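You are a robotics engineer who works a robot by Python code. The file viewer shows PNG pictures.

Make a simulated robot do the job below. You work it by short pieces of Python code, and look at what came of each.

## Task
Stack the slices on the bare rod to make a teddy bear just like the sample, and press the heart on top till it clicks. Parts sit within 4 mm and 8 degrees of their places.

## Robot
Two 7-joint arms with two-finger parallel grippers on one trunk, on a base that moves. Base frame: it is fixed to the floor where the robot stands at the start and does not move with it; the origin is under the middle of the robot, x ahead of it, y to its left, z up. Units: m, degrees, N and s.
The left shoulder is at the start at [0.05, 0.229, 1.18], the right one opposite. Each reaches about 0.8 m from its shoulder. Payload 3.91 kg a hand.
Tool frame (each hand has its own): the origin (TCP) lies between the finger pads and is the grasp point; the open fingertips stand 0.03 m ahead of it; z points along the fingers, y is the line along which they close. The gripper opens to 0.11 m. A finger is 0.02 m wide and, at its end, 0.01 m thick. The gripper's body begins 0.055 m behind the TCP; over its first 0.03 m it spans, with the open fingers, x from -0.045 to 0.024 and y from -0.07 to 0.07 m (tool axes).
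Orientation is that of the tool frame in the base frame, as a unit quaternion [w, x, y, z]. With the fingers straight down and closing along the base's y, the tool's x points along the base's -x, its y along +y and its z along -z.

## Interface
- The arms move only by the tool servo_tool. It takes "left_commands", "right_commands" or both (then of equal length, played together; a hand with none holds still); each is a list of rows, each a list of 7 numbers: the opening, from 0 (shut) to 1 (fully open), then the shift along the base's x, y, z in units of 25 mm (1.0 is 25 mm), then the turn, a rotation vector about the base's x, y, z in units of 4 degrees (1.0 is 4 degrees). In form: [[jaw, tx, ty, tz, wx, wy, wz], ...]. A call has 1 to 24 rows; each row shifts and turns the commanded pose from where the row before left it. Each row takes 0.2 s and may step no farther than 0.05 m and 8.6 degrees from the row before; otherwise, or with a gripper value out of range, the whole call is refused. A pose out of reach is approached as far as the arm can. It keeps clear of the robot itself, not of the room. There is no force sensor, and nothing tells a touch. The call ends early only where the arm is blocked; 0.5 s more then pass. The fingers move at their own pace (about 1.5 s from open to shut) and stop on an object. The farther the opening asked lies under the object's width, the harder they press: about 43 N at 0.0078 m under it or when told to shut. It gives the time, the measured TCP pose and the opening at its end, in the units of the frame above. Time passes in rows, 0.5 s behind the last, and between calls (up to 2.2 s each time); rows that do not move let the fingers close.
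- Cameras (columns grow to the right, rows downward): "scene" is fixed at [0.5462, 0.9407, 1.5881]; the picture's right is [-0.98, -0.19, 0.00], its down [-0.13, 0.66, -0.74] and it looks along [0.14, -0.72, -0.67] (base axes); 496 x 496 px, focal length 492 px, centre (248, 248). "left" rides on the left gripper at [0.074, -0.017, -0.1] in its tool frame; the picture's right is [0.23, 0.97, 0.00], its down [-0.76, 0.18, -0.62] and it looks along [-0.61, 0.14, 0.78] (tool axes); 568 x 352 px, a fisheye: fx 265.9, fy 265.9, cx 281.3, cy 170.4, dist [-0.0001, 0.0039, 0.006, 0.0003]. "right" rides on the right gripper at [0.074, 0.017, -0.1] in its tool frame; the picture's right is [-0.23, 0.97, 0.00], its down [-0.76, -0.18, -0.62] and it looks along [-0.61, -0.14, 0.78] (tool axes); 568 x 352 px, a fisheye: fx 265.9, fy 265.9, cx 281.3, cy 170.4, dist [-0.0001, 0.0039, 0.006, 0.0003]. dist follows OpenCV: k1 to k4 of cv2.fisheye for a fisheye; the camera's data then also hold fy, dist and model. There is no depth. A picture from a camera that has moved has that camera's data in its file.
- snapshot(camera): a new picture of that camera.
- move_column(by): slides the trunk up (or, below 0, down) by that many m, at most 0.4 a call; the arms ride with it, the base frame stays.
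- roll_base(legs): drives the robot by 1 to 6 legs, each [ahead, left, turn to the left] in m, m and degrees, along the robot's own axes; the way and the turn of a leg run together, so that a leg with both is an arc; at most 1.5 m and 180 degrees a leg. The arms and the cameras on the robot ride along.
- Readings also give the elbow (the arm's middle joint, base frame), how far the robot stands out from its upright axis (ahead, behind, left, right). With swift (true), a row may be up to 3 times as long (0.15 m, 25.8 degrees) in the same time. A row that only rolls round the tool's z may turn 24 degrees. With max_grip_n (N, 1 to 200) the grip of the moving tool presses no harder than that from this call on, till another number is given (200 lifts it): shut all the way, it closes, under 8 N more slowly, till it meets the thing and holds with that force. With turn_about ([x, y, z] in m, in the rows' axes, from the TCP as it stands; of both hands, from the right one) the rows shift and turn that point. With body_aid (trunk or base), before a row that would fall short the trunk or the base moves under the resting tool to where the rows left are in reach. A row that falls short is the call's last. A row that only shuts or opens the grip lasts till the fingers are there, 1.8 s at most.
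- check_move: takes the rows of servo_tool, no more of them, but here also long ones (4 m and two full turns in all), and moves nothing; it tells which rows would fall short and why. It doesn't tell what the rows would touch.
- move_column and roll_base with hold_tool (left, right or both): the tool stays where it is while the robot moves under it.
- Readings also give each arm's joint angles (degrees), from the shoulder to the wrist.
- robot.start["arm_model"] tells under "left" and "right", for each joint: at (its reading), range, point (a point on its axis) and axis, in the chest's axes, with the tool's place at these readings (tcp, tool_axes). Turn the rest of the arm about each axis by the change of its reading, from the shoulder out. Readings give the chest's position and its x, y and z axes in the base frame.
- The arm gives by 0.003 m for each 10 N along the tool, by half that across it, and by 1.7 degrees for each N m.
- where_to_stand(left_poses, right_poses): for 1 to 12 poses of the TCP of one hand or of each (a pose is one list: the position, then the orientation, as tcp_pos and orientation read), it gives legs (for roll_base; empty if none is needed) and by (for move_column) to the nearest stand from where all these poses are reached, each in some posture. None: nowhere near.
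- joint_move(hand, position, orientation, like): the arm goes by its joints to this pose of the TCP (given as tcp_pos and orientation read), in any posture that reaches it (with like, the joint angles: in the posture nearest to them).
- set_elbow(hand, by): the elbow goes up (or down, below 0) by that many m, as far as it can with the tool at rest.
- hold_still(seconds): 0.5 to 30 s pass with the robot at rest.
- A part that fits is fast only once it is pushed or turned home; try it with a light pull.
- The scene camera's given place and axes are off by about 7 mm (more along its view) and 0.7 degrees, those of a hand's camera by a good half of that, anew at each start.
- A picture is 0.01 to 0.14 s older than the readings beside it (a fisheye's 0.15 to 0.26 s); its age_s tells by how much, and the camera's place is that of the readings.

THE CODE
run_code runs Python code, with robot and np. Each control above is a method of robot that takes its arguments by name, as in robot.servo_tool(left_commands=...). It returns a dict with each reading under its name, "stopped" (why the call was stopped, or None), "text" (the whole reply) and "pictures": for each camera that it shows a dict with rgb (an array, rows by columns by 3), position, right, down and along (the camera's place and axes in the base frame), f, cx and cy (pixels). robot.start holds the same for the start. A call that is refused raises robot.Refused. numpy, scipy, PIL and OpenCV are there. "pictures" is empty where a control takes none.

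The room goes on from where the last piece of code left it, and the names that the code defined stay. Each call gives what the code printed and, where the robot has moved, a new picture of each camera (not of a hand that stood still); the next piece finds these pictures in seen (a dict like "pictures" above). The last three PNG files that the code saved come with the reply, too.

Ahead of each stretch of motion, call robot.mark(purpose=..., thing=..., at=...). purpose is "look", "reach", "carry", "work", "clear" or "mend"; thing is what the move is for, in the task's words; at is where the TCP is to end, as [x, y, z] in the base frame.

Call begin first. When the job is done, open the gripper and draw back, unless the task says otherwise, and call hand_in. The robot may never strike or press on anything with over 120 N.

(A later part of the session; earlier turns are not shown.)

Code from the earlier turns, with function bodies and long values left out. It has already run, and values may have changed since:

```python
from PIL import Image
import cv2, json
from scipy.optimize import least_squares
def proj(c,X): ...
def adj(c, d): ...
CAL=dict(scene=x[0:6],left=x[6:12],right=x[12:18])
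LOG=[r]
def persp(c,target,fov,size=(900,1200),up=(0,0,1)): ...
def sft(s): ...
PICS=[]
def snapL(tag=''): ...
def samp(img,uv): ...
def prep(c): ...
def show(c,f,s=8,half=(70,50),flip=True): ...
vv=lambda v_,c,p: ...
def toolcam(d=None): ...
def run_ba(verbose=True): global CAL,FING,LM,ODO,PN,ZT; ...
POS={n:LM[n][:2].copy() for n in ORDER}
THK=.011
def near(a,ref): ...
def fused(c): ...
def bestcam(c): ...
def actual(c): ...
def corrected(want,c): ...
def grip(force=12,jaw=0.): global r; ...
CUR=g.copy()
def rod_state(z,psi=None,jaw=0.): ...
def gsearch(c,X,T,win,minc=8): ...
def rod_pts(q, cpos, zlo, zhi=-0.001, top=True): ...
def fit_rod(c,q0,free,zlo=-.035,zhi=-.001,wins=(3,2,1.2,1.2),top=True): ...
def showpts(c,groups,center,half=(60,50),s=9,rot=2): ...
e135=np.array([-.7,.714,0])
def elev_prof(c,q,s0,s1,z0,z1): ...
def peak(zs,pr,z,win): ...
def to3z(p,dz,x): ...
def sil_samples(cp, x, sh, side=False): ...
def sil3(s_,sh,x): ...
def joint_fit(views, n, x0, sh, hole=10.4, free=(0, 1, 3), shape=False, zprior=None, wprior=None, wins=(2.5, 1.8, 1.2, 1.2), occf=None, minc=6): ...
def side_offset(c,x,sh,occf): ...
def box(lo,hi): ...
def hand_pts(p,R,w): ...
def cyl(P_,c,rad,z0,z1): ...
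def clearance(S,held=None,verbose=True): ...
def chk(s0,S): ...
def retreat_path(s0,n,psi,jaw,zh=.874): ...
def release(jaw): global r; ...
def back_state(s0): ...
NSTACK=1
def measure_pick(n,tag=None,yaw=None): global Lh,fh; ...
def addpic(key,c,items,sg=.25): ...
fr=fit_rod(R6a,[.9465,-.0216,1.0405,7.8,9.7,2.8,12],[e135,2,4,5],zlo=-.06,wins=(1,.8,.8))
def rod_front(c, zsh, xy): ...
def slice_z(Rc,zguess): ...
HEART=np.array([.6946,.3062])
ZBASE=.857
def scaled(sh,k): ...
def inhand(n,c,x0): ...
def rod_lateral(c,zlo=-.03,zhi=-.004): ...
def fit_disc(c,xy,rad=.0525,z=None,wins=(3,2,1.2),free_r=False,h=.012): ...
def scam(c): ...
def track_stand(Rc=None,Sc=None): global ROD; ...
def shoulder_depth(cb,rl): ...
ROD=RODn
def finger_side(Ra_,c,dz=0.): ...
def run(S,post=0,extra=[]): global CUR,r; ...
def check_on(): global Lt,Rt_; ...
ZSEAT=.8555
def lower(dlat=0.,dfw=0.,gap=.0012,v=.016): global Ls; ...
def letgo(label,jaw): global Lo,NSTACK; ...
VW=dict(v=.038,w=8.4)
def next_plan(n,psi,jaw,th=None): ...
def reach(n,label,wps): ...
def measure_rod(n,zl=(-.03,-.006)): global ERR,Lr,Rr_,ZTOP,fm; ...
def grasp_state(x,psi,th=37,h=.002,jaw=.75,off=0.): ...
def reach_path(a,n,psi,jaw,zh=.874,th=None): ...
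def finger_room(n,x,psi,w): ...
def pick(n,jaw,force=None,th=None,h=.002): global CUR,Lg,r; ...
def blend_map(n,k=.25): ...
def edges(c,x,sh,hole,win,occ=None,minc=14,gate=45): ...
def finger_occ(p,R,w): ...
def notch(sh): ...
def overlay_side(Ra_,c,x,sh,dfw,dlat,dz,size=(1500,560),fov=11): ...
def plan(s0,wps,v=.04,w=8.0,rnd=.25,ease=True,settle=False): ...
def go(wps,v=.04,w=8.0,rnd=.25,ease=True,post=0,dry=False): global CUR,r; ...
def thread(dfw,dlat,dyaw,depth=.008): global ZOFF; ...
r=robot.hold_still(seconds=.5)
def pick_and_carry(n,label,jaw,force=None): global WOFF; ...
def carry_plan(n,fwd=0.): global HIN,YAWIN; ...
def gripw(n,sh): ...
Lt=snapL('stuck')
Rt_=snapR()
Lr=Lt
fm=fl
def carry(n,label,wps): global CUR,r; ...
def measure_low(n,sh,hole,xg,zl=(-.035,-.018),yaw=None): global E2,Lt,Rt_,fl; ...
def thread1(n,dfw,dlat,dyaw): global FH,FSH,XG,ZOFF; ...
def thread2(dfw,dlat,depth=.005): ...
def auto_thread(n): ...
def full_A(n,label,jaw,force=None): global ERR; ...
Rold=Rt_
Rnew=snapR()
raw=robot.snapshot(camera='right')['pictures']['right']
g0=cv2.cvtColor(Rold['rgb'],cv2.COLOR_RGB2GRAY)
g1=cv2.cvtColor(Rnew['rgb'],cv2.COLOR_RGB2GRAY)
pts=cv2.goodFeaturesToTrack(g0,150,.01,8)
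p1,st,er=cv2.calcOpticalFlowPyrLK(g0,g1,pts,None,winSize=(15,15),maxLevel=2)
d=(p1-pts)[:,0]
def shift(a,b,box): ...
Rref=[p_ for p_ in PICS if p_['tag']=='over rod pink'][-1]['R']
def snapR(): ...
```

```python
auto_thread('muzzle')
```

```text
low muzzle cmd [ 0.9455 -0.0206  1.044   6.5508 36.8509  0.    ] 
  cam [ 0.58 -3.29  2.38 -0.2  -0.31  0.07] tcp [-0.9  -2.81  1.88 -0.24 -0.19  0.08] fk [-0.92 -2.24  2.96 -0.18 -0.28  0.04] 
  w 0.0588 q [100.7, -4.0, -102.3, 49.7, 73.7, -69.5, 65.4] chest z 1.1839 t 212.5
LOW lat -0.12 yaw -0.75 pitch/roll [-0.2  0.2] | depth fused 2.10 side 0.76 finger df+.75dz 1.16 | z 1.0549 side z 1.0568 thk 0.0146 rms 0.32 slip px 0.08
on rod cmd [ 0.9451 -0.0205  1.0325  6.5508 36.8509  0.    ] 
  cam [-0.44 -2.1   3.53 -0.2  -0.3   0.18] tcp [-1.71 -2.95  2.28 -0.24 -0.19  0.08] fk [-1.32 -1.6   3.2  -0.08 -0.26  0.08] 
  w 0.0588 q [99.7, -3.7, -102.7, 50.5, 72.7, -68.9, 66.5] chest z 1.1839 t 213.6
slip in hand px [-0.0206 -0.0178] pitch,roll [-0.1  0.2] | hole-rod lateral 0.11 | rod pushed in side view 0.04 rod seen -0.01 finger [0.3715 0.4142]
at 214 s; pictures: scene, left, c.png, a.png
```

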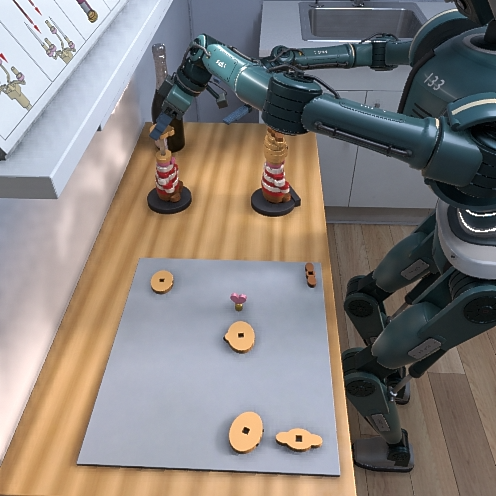

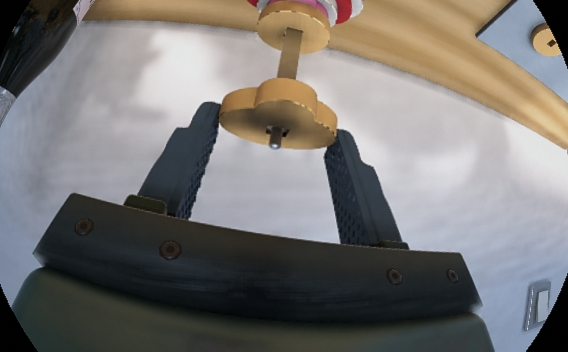

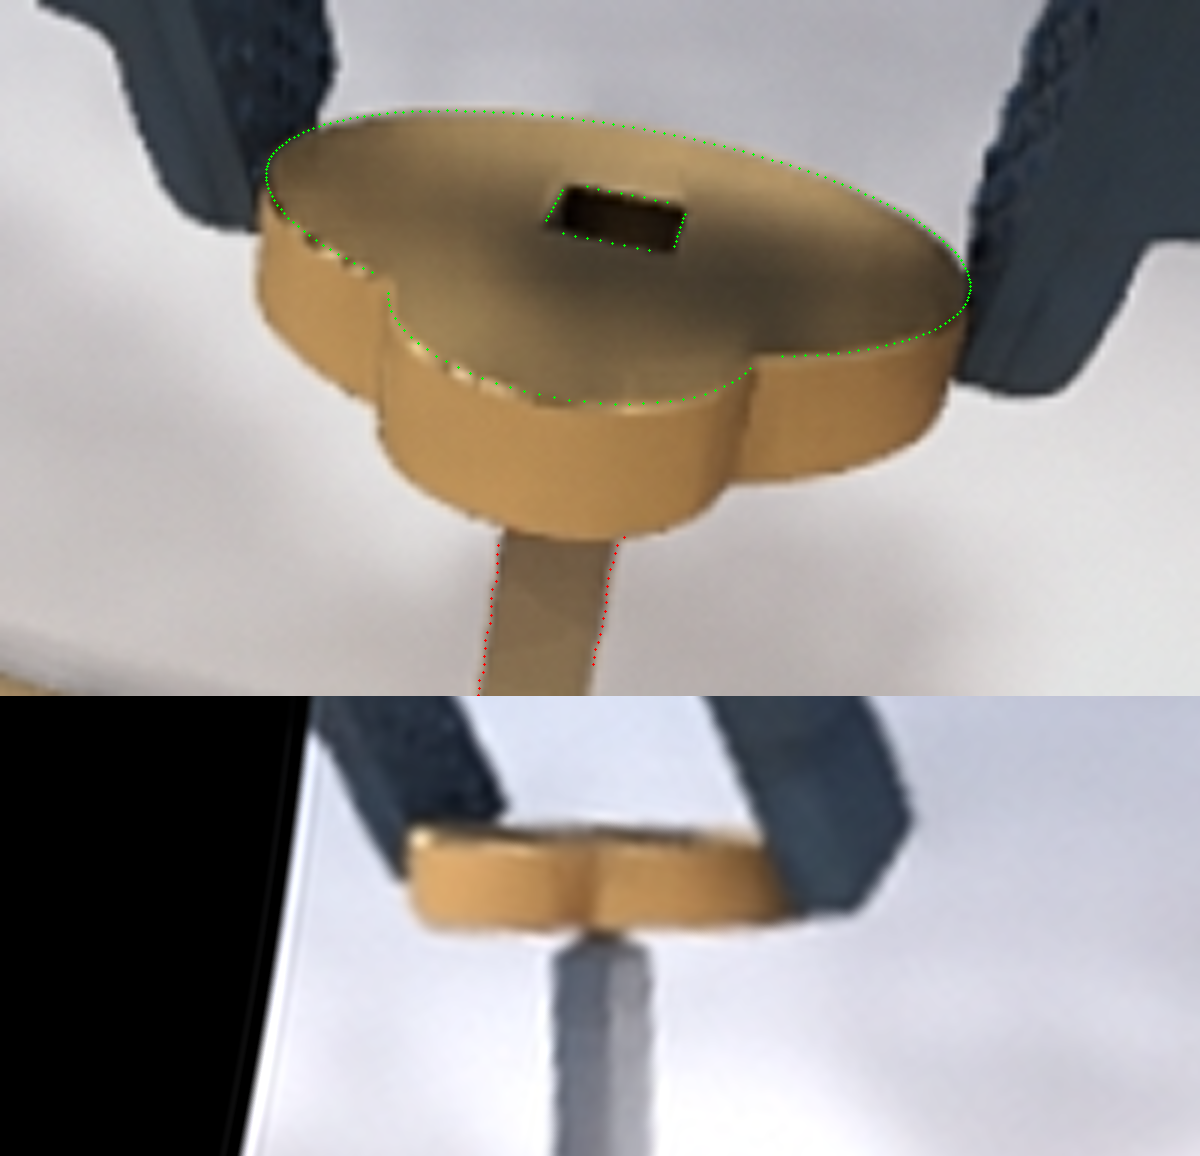

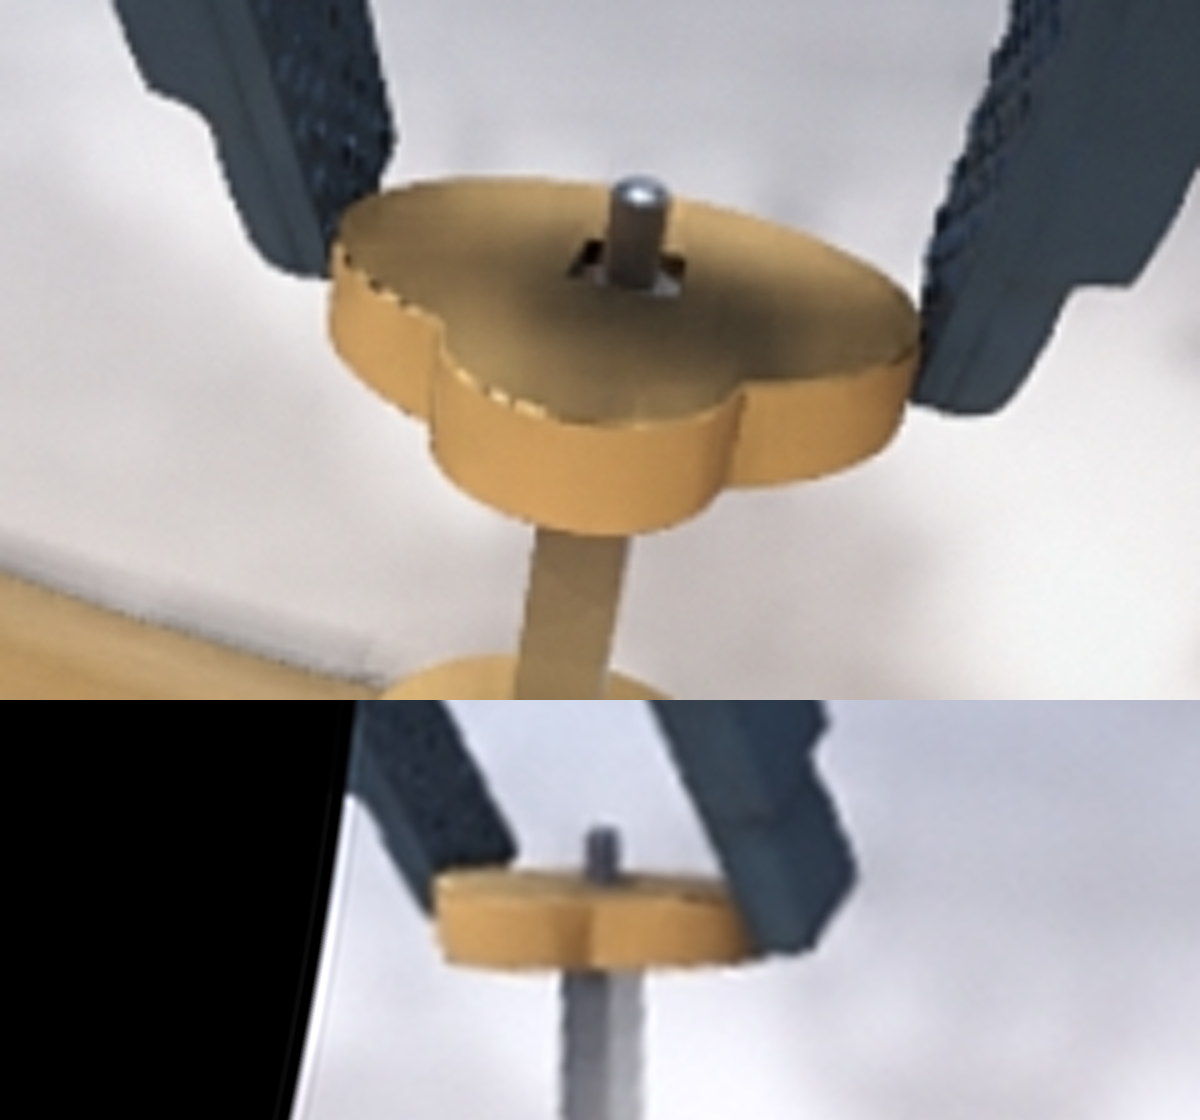

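```python
ZOFF=-.0004
lower(0.,.0003,gap=.0007,v=.013); letgo('twelfth slice',.71)
for psi in(-164.1,195.9):
    wps,ok=next_plan('nose',psi,.77); print(psi,ok, POS['nose'])
print([j['range'] for j in robot.start['arm_model']['left']['joints']] if 'joints' in robot.start['arm_model']['left'] else robot.start['arm_model']['left'])
```

```text
seat cmd [ 0.9454 -0.0205  0.9768  6.5508 36.8509  0.    ] 
  cam [-0.35 -2.18  3.75 -0.11 -0.2  -0.04] tcp [-1.21 -2.19  3.45 -0.13 -0.2   0.05] fk [-2.73 -2.1   3.87 -0.19 -0.14 -0.03] 
  w 0.0588 q [95.2, -3.8, -106.5, 51.3, 69.9, -64.2, 70.5] chest z 1.1845 t 215.2
released cmd [ 0.9454 -0.0205  0.9768  6.5508 36.8509  0.71  ] 
  cam [-0.39 -1.81  3.29 -0.08 -0.23 -0.03] tcp [-1.31 -1.79  2.95 -0.13 -0.2   0.05] fk [-3.18 -1.9   2.79 -0.19 -0.24 -0.02] 
  w 0.0779 q [95.1, -3.8, -106.5, 51.3, 69.9, -64.2, 70.5] chest z 1.1845 t 215.7
settled by mm [ 0.2955 -0.7673  0.0926] px [-1.6375  0.0027] yaw 186.6
24 rows; clearance {'sample': (0.05, 1), 'rod': (0.022, 1), 'shelf': (0.104, 3), 'rhand': (0.086, 0), 'heart': (0.005, 23)} 
  q end [  79.   54.  -97.   69.  108. -105. -149.] q range [  79.   -2. -106.   56.   70. -109. -149.] [102.  56. -90.  92. 125. -48.  73.]
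check: every row is in reach
-164.1 True [0.6751 0.378 ]
26 rows; clearance {'sample': (0.05, 1), 'rod': (0.004, 2), 'shelf': (0.105, 4), 'rhand': (0.086, 0), 'heart': (0.005, 25), 'ikfail': (np.float64(0.081), 25)} 
  q end [  75.   23. -145.    5.  147. -113.  170.] q range [  75.   -2. -145.    5.   70. -113.   72.] [ 111.   28. -106.   68.  147.  -66.  170.]
check: left hand would fall short: row 10, 11, 12, 13 (row 10: joint 3, 7 at its end (1 is at the shoulder); short by 0.032 m and 13.0 degrees; another posture of the arm reaches the last pose; with body_aid the robot looks for a place from which the rows are in reach)
195.9 False [0.6751 0.378 ]
{'at': [-33.15, 119.82, 34.27, 98.53, 114.02, -84.0, 24.14], 'range': [[-66.0, 170.0], [-23.0, 147.0], [-147.0, 147.0], [2.0, 144.0], [-164.0, 164.0], [-115.0, 115.0], [-172.0, 172.0]], 'point': [[0.05, 0.1646, 0.0], [0.05, 0.229, 0.0], [0.0753, 0.3097, 0.0387], [0.1535, 0.4924, 0.1282], [0.2489, 0.4698, 0.1263], [0.4341, 0.387, 0.1051], [0.4342, 0.3871, 0.0501]], 'axis': [[0.0, -1.0, 0.0], [0.8373, 0.0, -0.5468], [-0.2719, -0.8676, -0.4163], [0.0794, 0.4109, -0.9082], [-0.9081, 0.4055, 0.1041], [-0.4078, -0.9131, -0.0005], [-0.0005, -0.0003, 1.0]], 'slides': [False, False, False, False, False, False, False], 'tcp': [0.4342, 0.3871, -0.0849], 'tool_axes': [[-1.0, -0.0013, -0.0005], [-0.0013, 1.0, 0.0003], [0.0005, 0.0003, -1.0]]}
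at 216 s; pictures: scene, left, b.png
```

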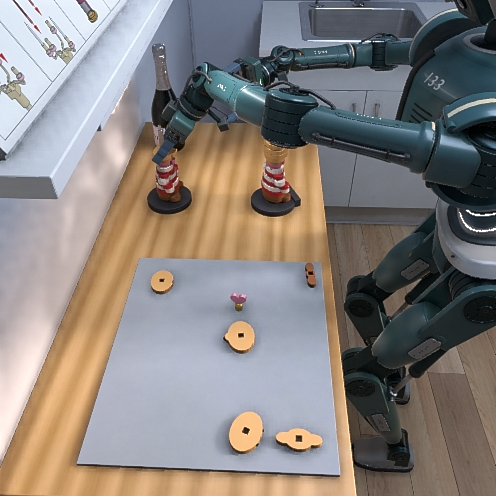

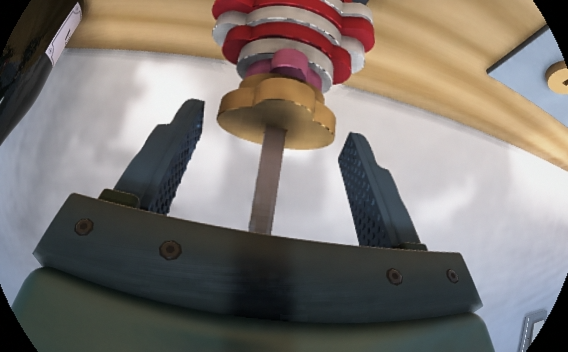

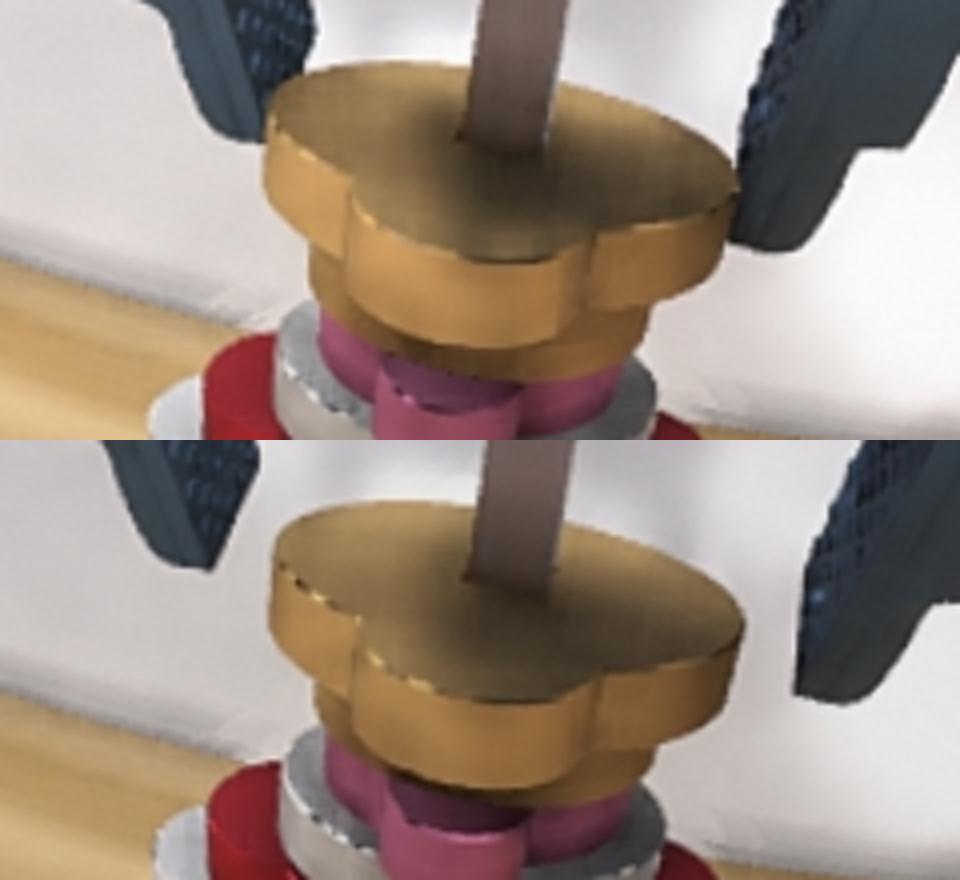

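```python
print(HEART)
Hh=np.r_[HEART[:2],.868]; out=[]
for c_ in PICS:
    d=Hh-np.array(c_['position'])
    if d@np.array(c_['along'])/np.linalg.norm(d)<.3: continue
    uv=proj(c_,Hh)
    if 15<uv[0]<553 and 15<uv[1]<215: out.append((np.linalg.norm(d),c_['tag'],uv,c_))
out.sort(key=lambda t:t[0])
for o in out[:12]: print(round(o[0],3),o[1],o[2],o[3]['position'])
ims=[]
for o in out[:10]:
    cb_=bestcam(o[3]); fov=np.degrees(2*np.arctan(.035/o[0])); v_=persp(cb_,Hh,fov,(280,350)); im=v_['rgb'].copy()
    for z in(.848,.887): u=proj(v_,np.r_[HEART[:2],z]); cv2.circle(im,(int(u[0]),int(u[1])),2,(0,255,0),-1)
    ims.append(im)
while len(ims)<10: ims.append(ims[0]*0)
Image.fromarray(np.vstack([np.hstack(ims[:5]),np.hstack(ims[5:])])).save('a.png')
```

```text
[0.6946 0.3062]
0.09 grip brFeet [258.2395  77.8654] [0.7234 0.373  0.9207]
0.101 hover2 brFeet [260.2589  24.7527] [0.7253 0.3681 0.9417]
0.11 grip redEll [522.9057 117.8133] [0.6916 0.4059 0.9147]
0.12 hover redEll [512.6871  63.2656] [0.6895 0.4044 0.9374]
0.208 grip tanB [ 37.3922 114.6127] [0.5597 0.4585 0.9131]
0.221 hover tanB [60.863  87.8209] [0.5547 0.4615 0.9399]
0.307 grip muzzle [194.8434 184.4313] [0.7458 0.6052 0.9158]
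0.308 hover muzzle [199.4646 163.3546] [0.7427 0.6023 0.9397]
at 216 s; pictures: a.png
```

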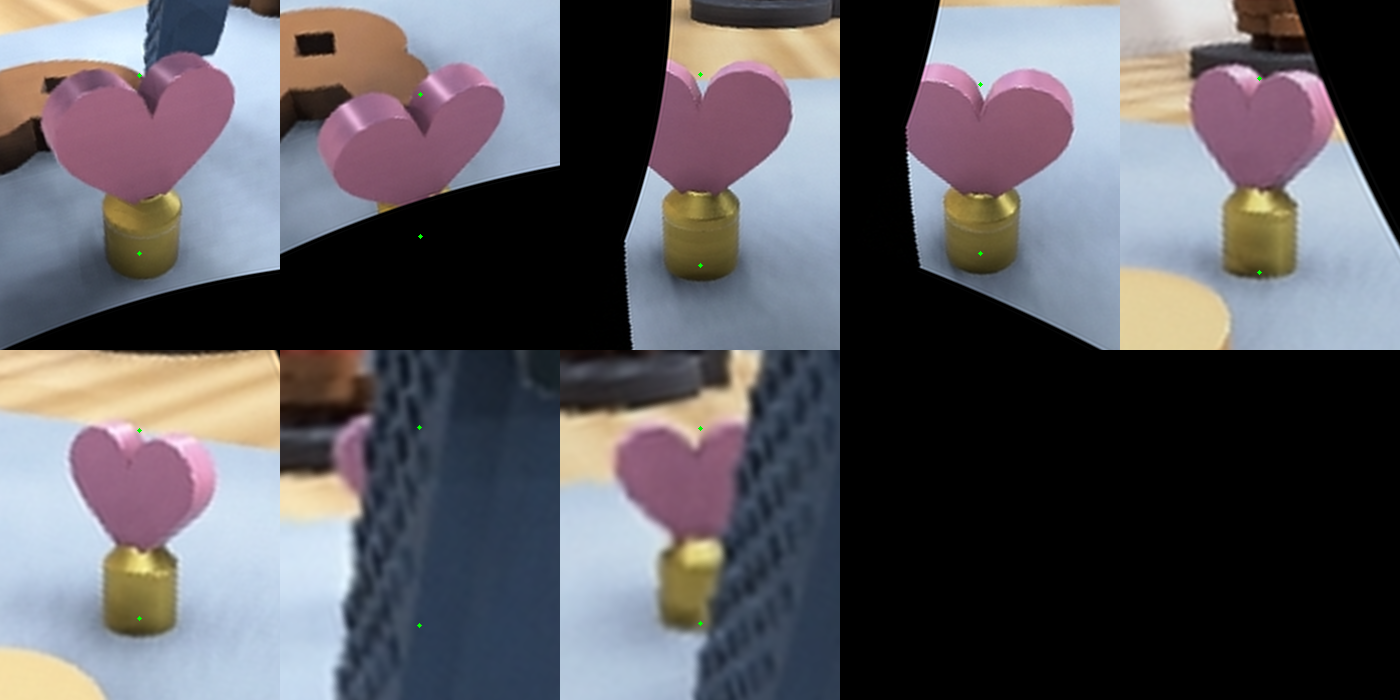

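```python
a=back_state(CUR); wps=[a]+reach_path(a,'nose',-164.1,.75)
for w_ in wps[2:]: w_[:2]+=[.001,.002]
g=wps[-1].copy(); g[2]=.846
S=plan(CUR,wps+[g],**VW); clearance(S); t=chk(CUR,S)
if 'every row is in reach' in t: reach('nose','thirteenth slice (nose)',wps)
```

```text
25 rows; clearance {'sample': (0.05, 1), 'rod': (0.022, 2), 'shelf': (0.104, 3), 'rhand': (0.086, 0), 'heart': (0.007, 24)} 
  q end [  76.   52.  -98.   65.  108. -102. -152.] q range [  76.   -2. -106.   56.   70. -109. -152.] [102.  55. -90.  92. 126. -48.  73.]
check: every row is in reach
stand moved mm: side [-2.2341 -1.0705] 116 scene [-2.4751 -1.5274] 145 ROD [ 0.9445 -0.0224]
hover nose cmd [   0.6776    0.3805    0.874  -164.1      37.        0.75  ] 
  cam [-0.25 -2.46  4.05 -0.13 -0.23  0.04] tcp [-0.37 -2.15  2.78 -0.23 -0.15  0.11] fk [ 0.22 -3.39  2.25 -0.24 -0.25  0.01] 
  w 0.082 q [78.9, 54.3, -96.2, 69.5, 108.0, -105.2, -148.9] chest z 1.1823 t 221.5
nose x [ 0.6731  0.3772  0.8588 16.9478] vs map mm [-2.0706 -0.8924] shape [25.1691 34.2162 22.7348  0.      7.1938  8.797 ] hole 10.58 rms 0.23 251
at 221 s; pictures: scene, left, a.png
```

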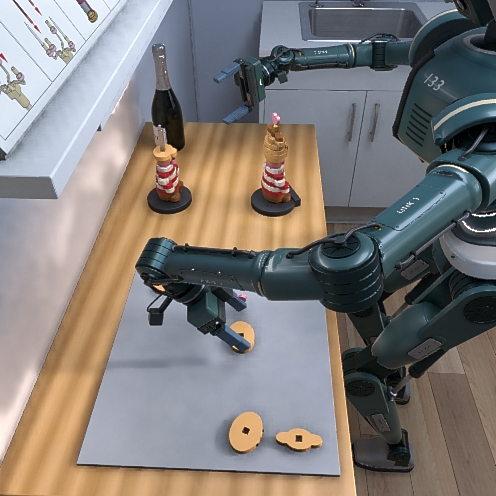

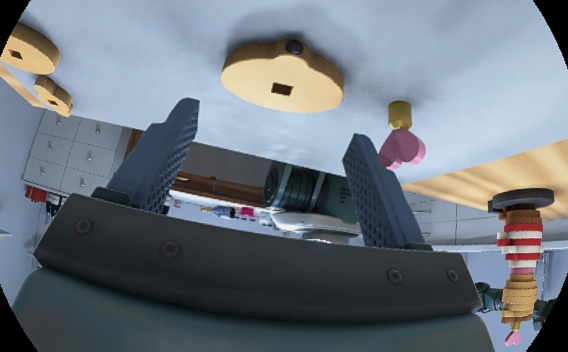

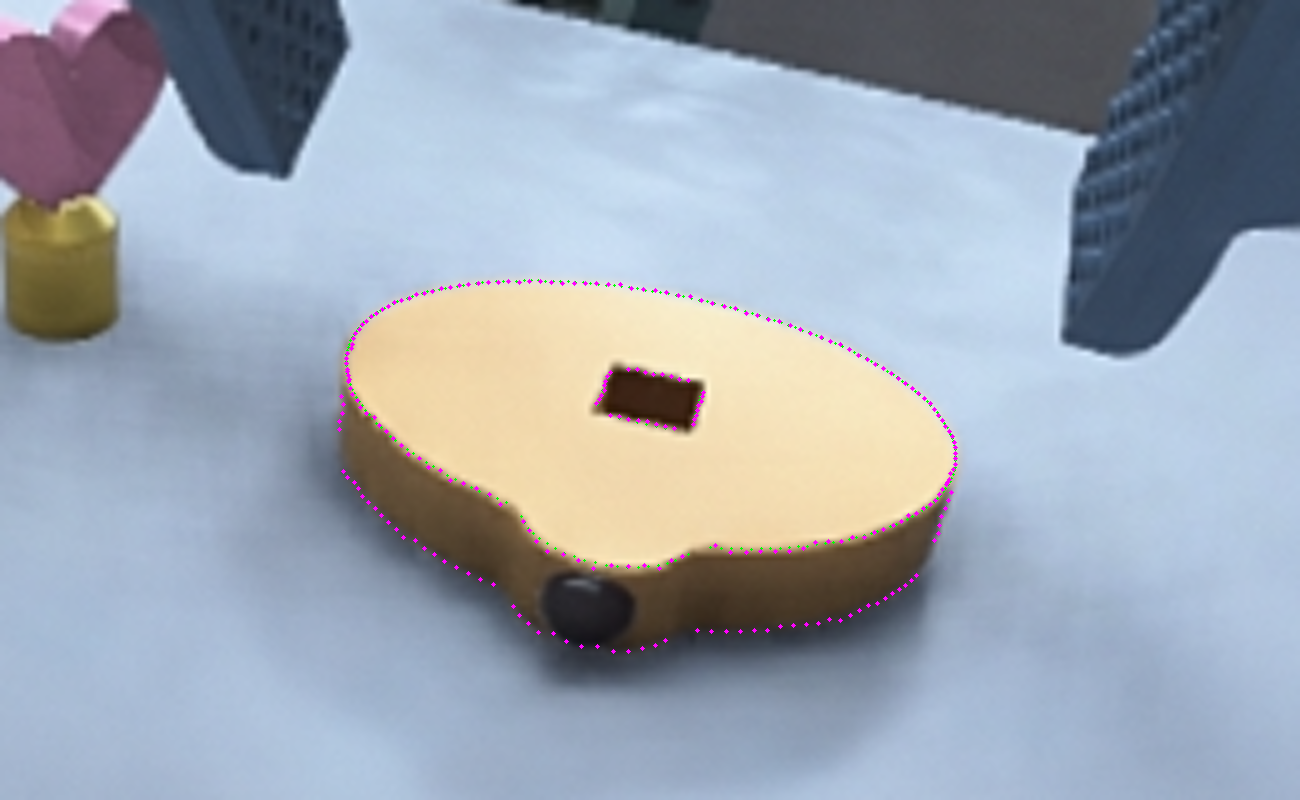

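```python
full_A('nose','thirteenth slice (nose)',.75,14)
```

```text
room {'nose': 7.0}
grip nose cmd [   0.6752    0.3805    0.8472 -162.8601   37.2177    0.    ] 
  cam [-0.84 -1.62  3.86 -0.13 -0.12  0.05] tcp [-0.02 -1.89  2.9  -0.13 -0.08  0.11] fk [-0.18 -2.79  3.13  0.01 -0.18  0.01] 
  w 0.0672 q [75.7, 53.5, -96.1, 67.4, 107.7, -102.5, -149.5] chest z 1.1823 t 224.3
grip width 0.0672 fitted 68.43245401249895
in hand: scale 0.9895 hole from apex fwd,left,up mm [1.4511 0.3727 8.7228] yaw 0.03 rms 0.26
23 rows; clearance {'sample': (0.088, 21), 'rod': (0.026, 21), 'shelf': (0.048, 20), 'rhand': (0.1, 22), 'heart': (0.016, 0), 'held-rod': (0.018, 21), 'held-heart': (0.022, 0)} 
  q end [ 105.   -5. -107.   49.   79.  -69.   66.] q range [  77.   -5. -107.   49.   79. -108. -149.] [108.  56. -88.  93. 125. -51.  66.]
check: every row is in reach
over rod nose cmd [ 0.945  -0.0222  1.0638  7.573  37.0849  0.    ] 
  cam [ 1.22 -1.9   3.43  0.01 -0.25  0.11] tcp [ 0.06 -2.68  2.39  0.08 -0.28  0.11] fk [-1.22 -0.81  3.35  0.01 -0.32  0.13] 
  w 0.0672 q [104.9, -5.6, -106.6, 47.9, 80.0, -69.3, 65.3] chest z 1.1817 t 230.2
OFFSET mm: depth -1.26 lateral -1.41 yaw -0.52 | t,df,dz [-1.08 -1.29  0.26] resid [-0.5 -1.4 -1.   1.2 -1.4  0.3 -0.7] size only 1.11 pitch,roll [-0.3 -0.1]
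top z: side 1.0765 size 1.0756 thk 0.0121 rod off track 0.05 rod seen 0.17 side 9.47 rms 0.29 hole 10.75
low nose cmd [ 0.9459 -0.0206  1.0453  7.573  37.0849  0.    ] 
  cam [ 0.45 -1.53  3.34  0.05 -0.34  0.07] tcp [-0.69 -3.89  2.81  0.04 -0.29  0.  ] fk [-1.25 -1.08  3.39  0.03 -0.31  0.09] 
  w 0.0672 q [103.2, -5.2, -107.2, 48.8, 78.5, -68.0, 66.7] chest z 1.1817 t 231.3
LOW lat -0.35 yaw -0.67 pitch/roll [-0.1  0. ] | depth fused 1.63 side -0.00 finger df+.75dz 1.19 | z 1.0572 side z 1.0593 thk 0.0143 rms 0.31 slip px 0.05
on rod cmd [ 0.9459 -0.0203  1.0338  7.573  37.0849  0.    ] 
  cam [ 0.71 -1.77  3.3  -0.05 -0.37  0.12] tcp [-1.96 -1.51  2.81 -0.03 -0.28  0.15] fk [-1.7  -0.66  3.25 -0.09 -0.31  0.21] 
  w 0.0672 q [102.2, -4.9, -107.6, 49.6, 77.5, -67.3, 67.6] chest z 1.1816 t 232.2
slip in hand px [ 0.0389 -0.006 ] pitch,roll [-0.1  0. ] | hole-rod lateral 0.41 | rod pushed in side view 0.05 rod seen 0.51 finger [-0.9764 -0.7977]
at 232 s; pictures: scene, left, b.png, c.png, a.png
```

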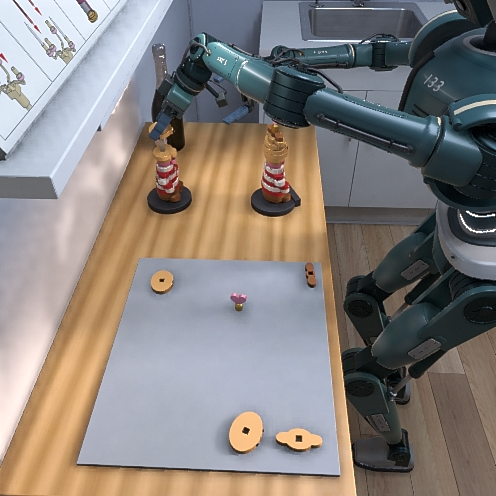

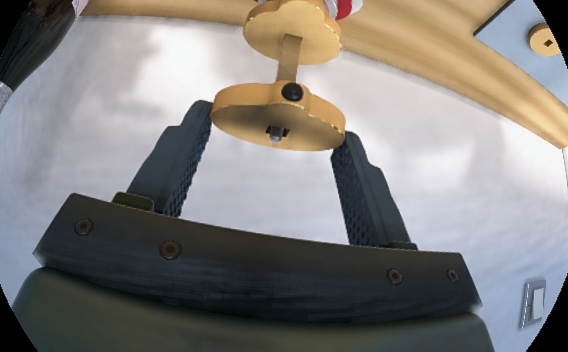

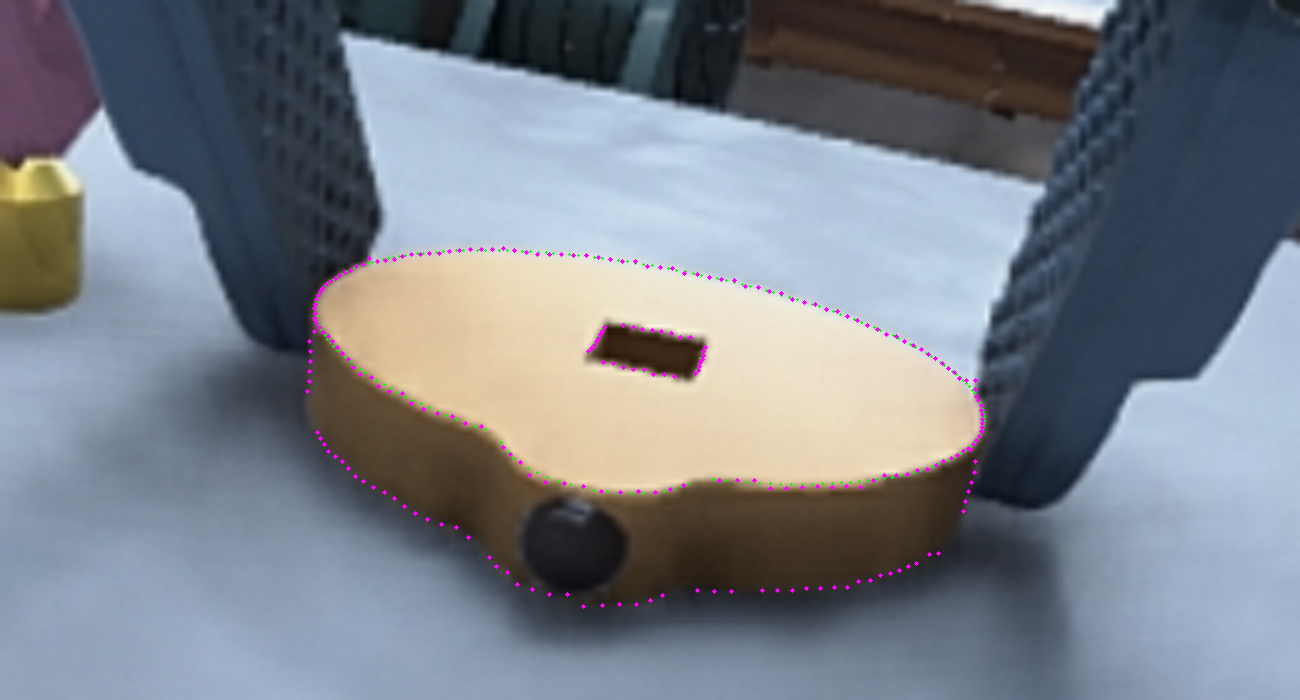

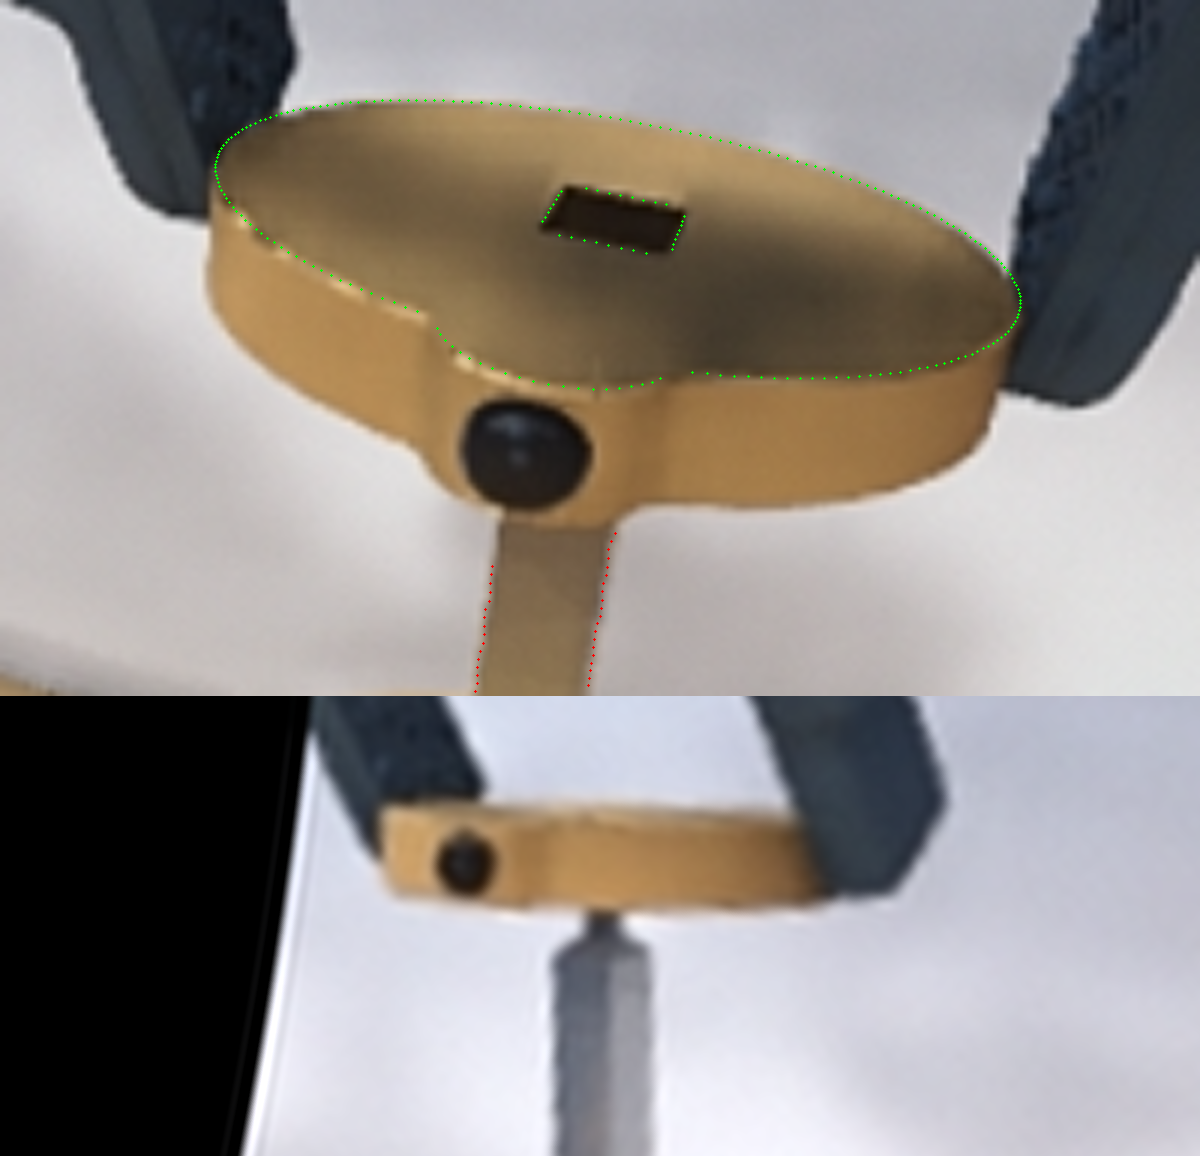

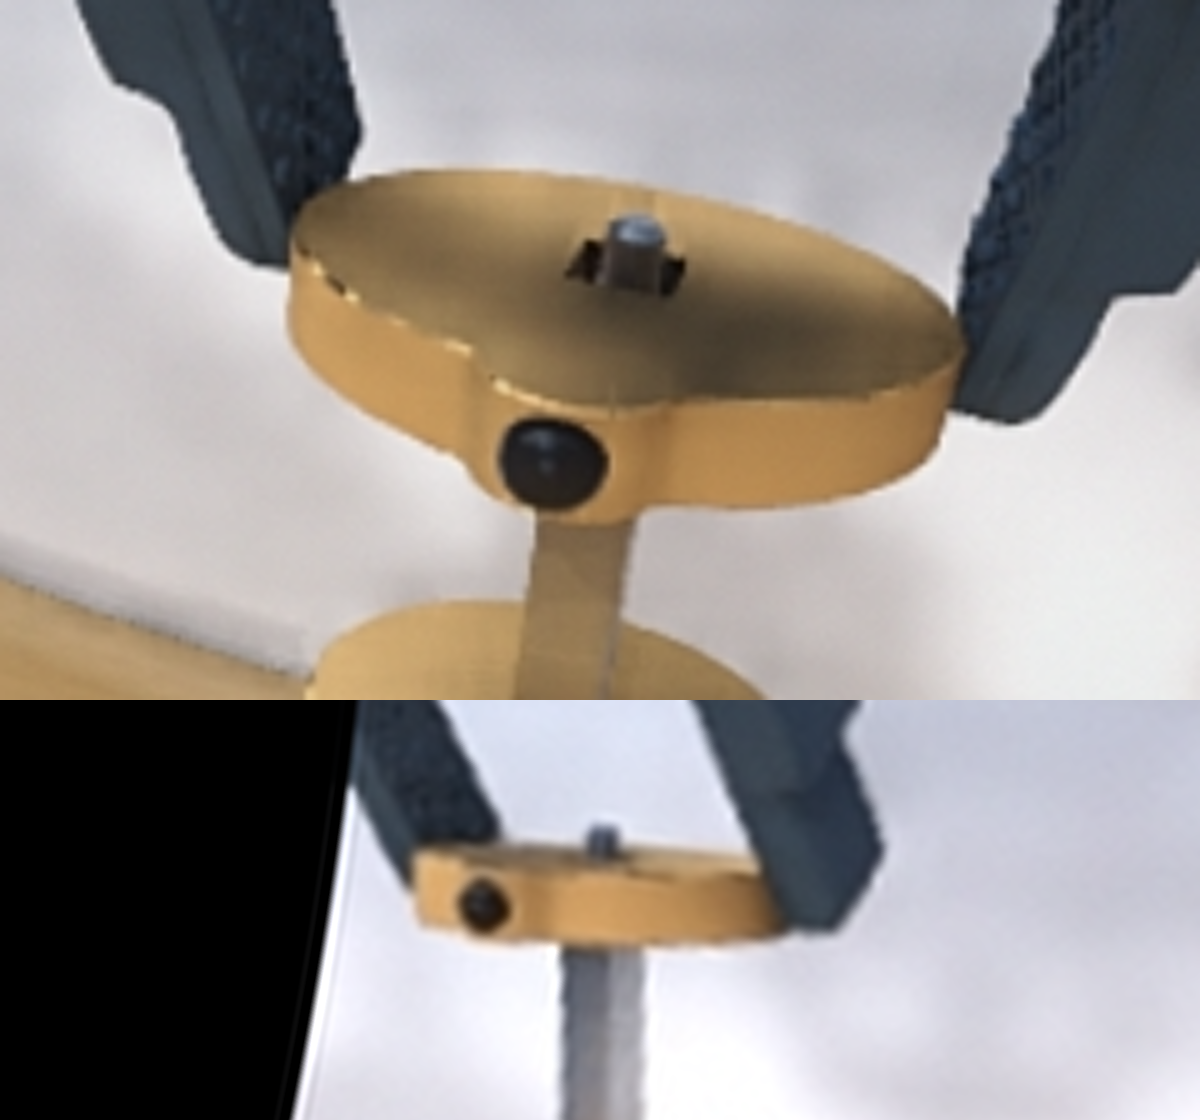

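```python
lower(-.0002,.0003,gap=0.,v=.013); letgo('thirteenth slice',.78)
wps,ok=next_plan('eyes',-11,.77); print(ok, POS['eyes'])
if ok: reach('eyes','fourteenth slice (eyes)',wps)
```

```text
seat cmd [ 0.9462 -0.0205  0.9858  7.573  37.0849  0.    ] 
  cam [ 0.57 -1.44  5.1  -0.13 -0.35 -0.02] tcp [-1.48 -1.81  5.11  0.04 -0.29  0.  ] fk [-2.1  -2.23  4.31 -0.06 -0.35  0.03] 
  w 0.0672 q [97.9, -5.1, -110.5, 50.0, 74.8, -63.3, 71.0] chest z 1.1845 t 233.6
released cmd [ 0.9462 -0.0205  0.9858  7.573  37.0849  0.78  ] 
  cam [-0.44 -1.86  3.   -0.11 -0.35  0.03] tcp [-1.58 -0.11  4.01  0.04 -0.29  0.  ] fk [-1.66 -0.84  3.36  0.02 -0.37  0.08] 
  w 0.086 q [97.8, -5.0, -110.5, 50.0, 74.7, -63.3, 71.0] chest z 1.1844 t 234.3
settled by mm [-1.0971 -2.0343  0.6344] px [-3.4321 -0.6128] yaw 185.2
21 rows; clearance {'sample': (0.054, 1), 'rod': (0.017, 2), 'shelf': (0.099, 1), 'rhand': (0.085, 0), 'heart': (0.077, 13)} 
  q end [ 120.  116. -130.  100.   93.  -46.  -29.] q range [ 100.   -3. -130.   55.   60.  -67.  -29.] [ 120.  117. -110.  122.   93.  -46.   78.]
check: every row is in reach
True [0.6289 0.5606]
stand moved mm: side [-2.1747 -1.0796] 115 scene [-2.4587 -1.5484] 146 ROD [ 0.9446 -0.0224]
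hover eyes cmd [  0.6275   0.5609   0.874  -11.      37.       0.77  ] 
  cam [-1.1  -1.56  3.78 -0.08 -0.17 -0.  ] tcp [-2.34 -3.02  2.87 -0.15 -0.2  -0.04] fk [-2.85 -2.3   3.78 -0.05 -0.08 -0.02] 
  w 0.0842 q [116.1, 115.6, -127.7, 101.2, 93.6, -45.0, -29.0] chest z 1.1843 t 239.1
eyes x [  0.6308   0.5597   0.8588 170.2659] vs map mm [ 1.9027 -0.868 ] shape [24.7828 34.158 ] hole 10.71 rms 0.3 246
at 239 s; pictures: scene, left, b.png, a.png
```

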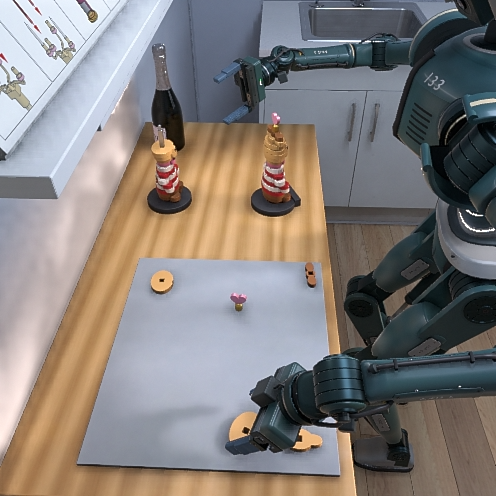

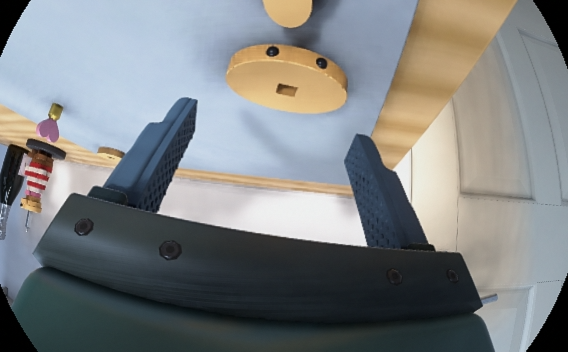

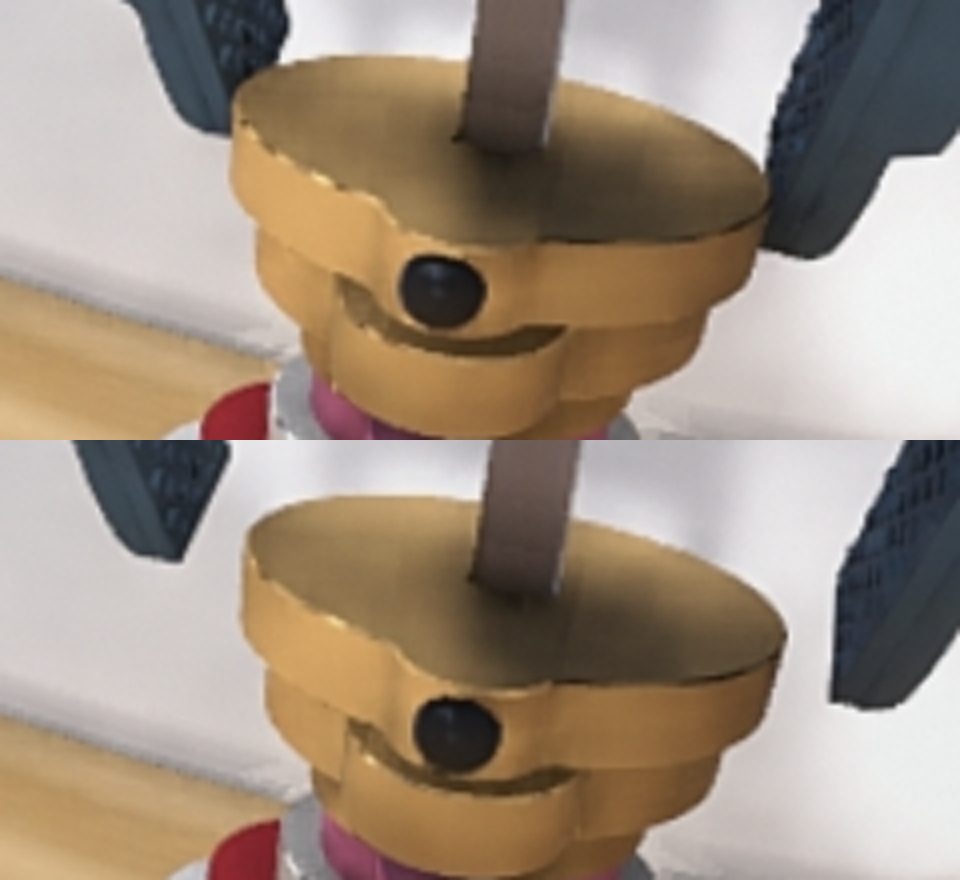

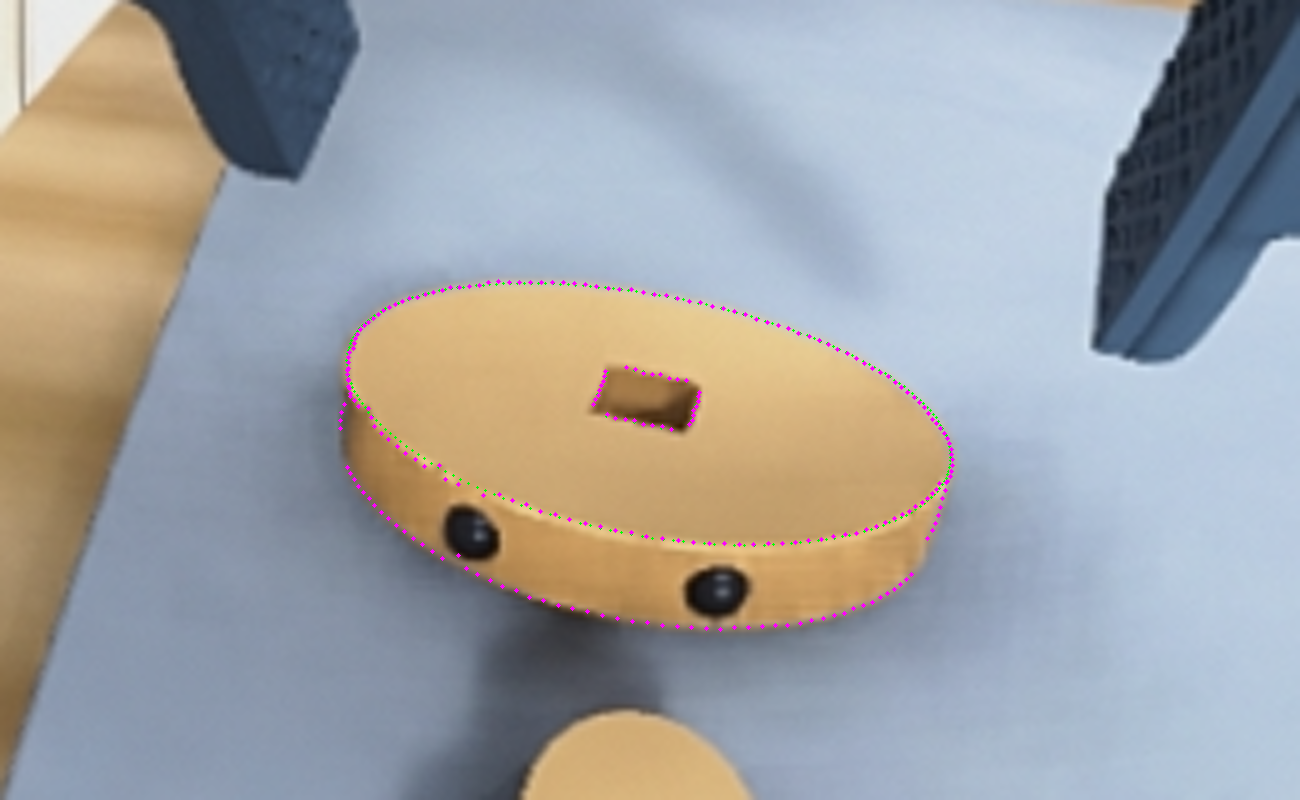

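```python
print(ZSEAT,ZBASE,THK,NSTACK)
def check_on():
    global Lt,Rt_
    Lt=snapL('on rod'); Rt_=snapR(); Ra_=adj(Rt_,CAL['right']); cb=bestcam(Lt); p,R=fused(Lt); p0,R0_=fused(Lr)
    hin_=R0_.T@(fm['x'][:3]-p0); X=p+R@hin_; occ=finger_occ(p,R,r['left_gripper_width']); best=None
    for dz in(0,.0012,.0025):
        f=joint_fit([(cb,'top')],'',[*(X+[0,0,dz]),fm['x'][3]+CUR[3]-Lr['cmd'][3],0,0],fm['sh'],fm['hole'],occf=occ,free=(0,1,3,4,5),wins=(1.5,1.2))
        if best is None or f['rms']<best['rms']-.03: best=f
    f=best; zt=slice_z(Ra_,CUR[2]-ZOFF+THK)
    print('slip in hand px',f['uv']-proj(cb,X),'pitch,roll',np.round(f['x'][4:],1),'rms %.2f'%f['rms'],'| top z by side %.4f (thk %.4f), aimed %.4f'%(*zt,CUR[2]-ZOFF+THK))
    A_=showpts(cb,[],(283,115),(120,70),5); B_=persp(Ra_,[*ROD,1.04],12,(1200,420))['rgb']; Image.fromarray(np.vstack([A_,B_])).save('a.png')
full_A('eyes','fourteenth slice (eyes)',.77,14)
```

```text
0.8555 0.857 0.011 13
room {'eyes': 8.2}
grip eyes cmd [ 0.6309  0.5622  0.8468 -9.6471 37.1429  0.    ] 
  cam [ 0.26 -2.5   3.61 -0.12 -0.22  0.05] tcp [-1.56 -2.34  4.21 -0.26 -0.28  0.04] fk [-1.73 -3.24  3.71 -0.17 -0.26  0.03] 
  w 0.0673 q [116.5, 113.2, -133.9, 98.9, 93.8, -38.7, -28.4] chest z 1.1843 t 242.5
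grip width 0.0673 fitted 68.31595060141362
in hand: scale 0.9902 hole from apex fwd,left,up mm [1.0792 0.3982 8.7446] yaw -0.14 rms 0.28
21 rows; clearance {'sample': (0.089, 18), 'rod': (0.025, 19), 'shelf': (0.048, 18), 'rhand': (0.101, 20), 'heart': (0.086, 6), 'held-rod': (0.018, 19), 'held-heart': (0.085, 7)} 
  q end [ 104.   -5. -107.   48.   80.  -69.   66.] q range [ 104.   -5. -130.   48.   62.  -69.  -28.] [ 116.  115. -107.  122.   94.  -42.   75.]
check: every row is in reach
over rod eyes cmd [ 0.9454 -0.0222  1.0638  7.74   36.8941  0.    ] 
  cam [ 1.18 -2.74  4.45 -0.33 -0.05 -0.29] tcp [-1.13 -2.02  2.61 -0.34 -0.11 -0.28] fk [ 0.01 -1.82  3.21 -0.42 -0.06 -0.24] 
  w 0.0672 q [104.7, -5.4, -106.3, 47.9, 79.8, -68.9, 65.1] chest z 1.1818 t 247.5
OFFSET mm: depth -0.34 lateral -1.86 yaw 0.19 | t,df,dz [-1.03 -0.69  0.81] resid [-0.9 -1.3 -0.9  0.9 -0.8  1.  -0.2] size only 1.38 pitch,roll [-0.4  0.3]
top z: side 1.0777 size 1.0762 thk 0.0120 rod off track 0.13 rod seen 0.05 side 9.69 rms 0.33 hole 10.74
low eyes cmd [ 0.9454 -0.0203  1.0441  7.74   36.8941  0.    ] 
  cam [ 0.93 -2.78  4.41 -0.44 -0.1  -0.29] tcp [-1.98 -2.17  3.58 -0.49 -0.12 -0.36] fk [-1.13 -1.9   3.17 -0.47 -0.01 -0.25] 
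  w 0.0672 q [103.1, -4.5, -107.0, 50.0, 78.0, -67.6, 67.2] chest z 1.1818 t 248.9
LOW lat -0.42 yaw -1.21 pitch/roll [-0.1  0.5] | depth fused 0.87 side -0.72 finger df+.75dz -0.62 | z 1.0568 side z 1.0561 thk 0.0150 rms 0.29 slip px 0.15
on rod cmd [ 0.9457 -0.0199  1.0326  7.74   36.8941  0.    ] 
  cam [ 0.97 -3.81  4.13 -0.45 -0.06 -0.24] tcp [-1.8  -3.29  2.88 -0.34 -0.11 -0.28] fk [-0.54 -1.53  3.36 -0.29 -0.07 -0.26] 
  w 0.0672 q [102.0, -4.5, -107.4, 50.0, 77.2, -66.9, 67.9] chest z 1.1818 t 249.9
slip in hand px [ 0.1633 -0.006 ] pitch,roll [-0.   0.4] rms 0.30 | top z by side 1.0464 (thk 0.0134), aimed 1.0465
at 250 s; pictures: scene, left, b.png, c.png, a.png
```

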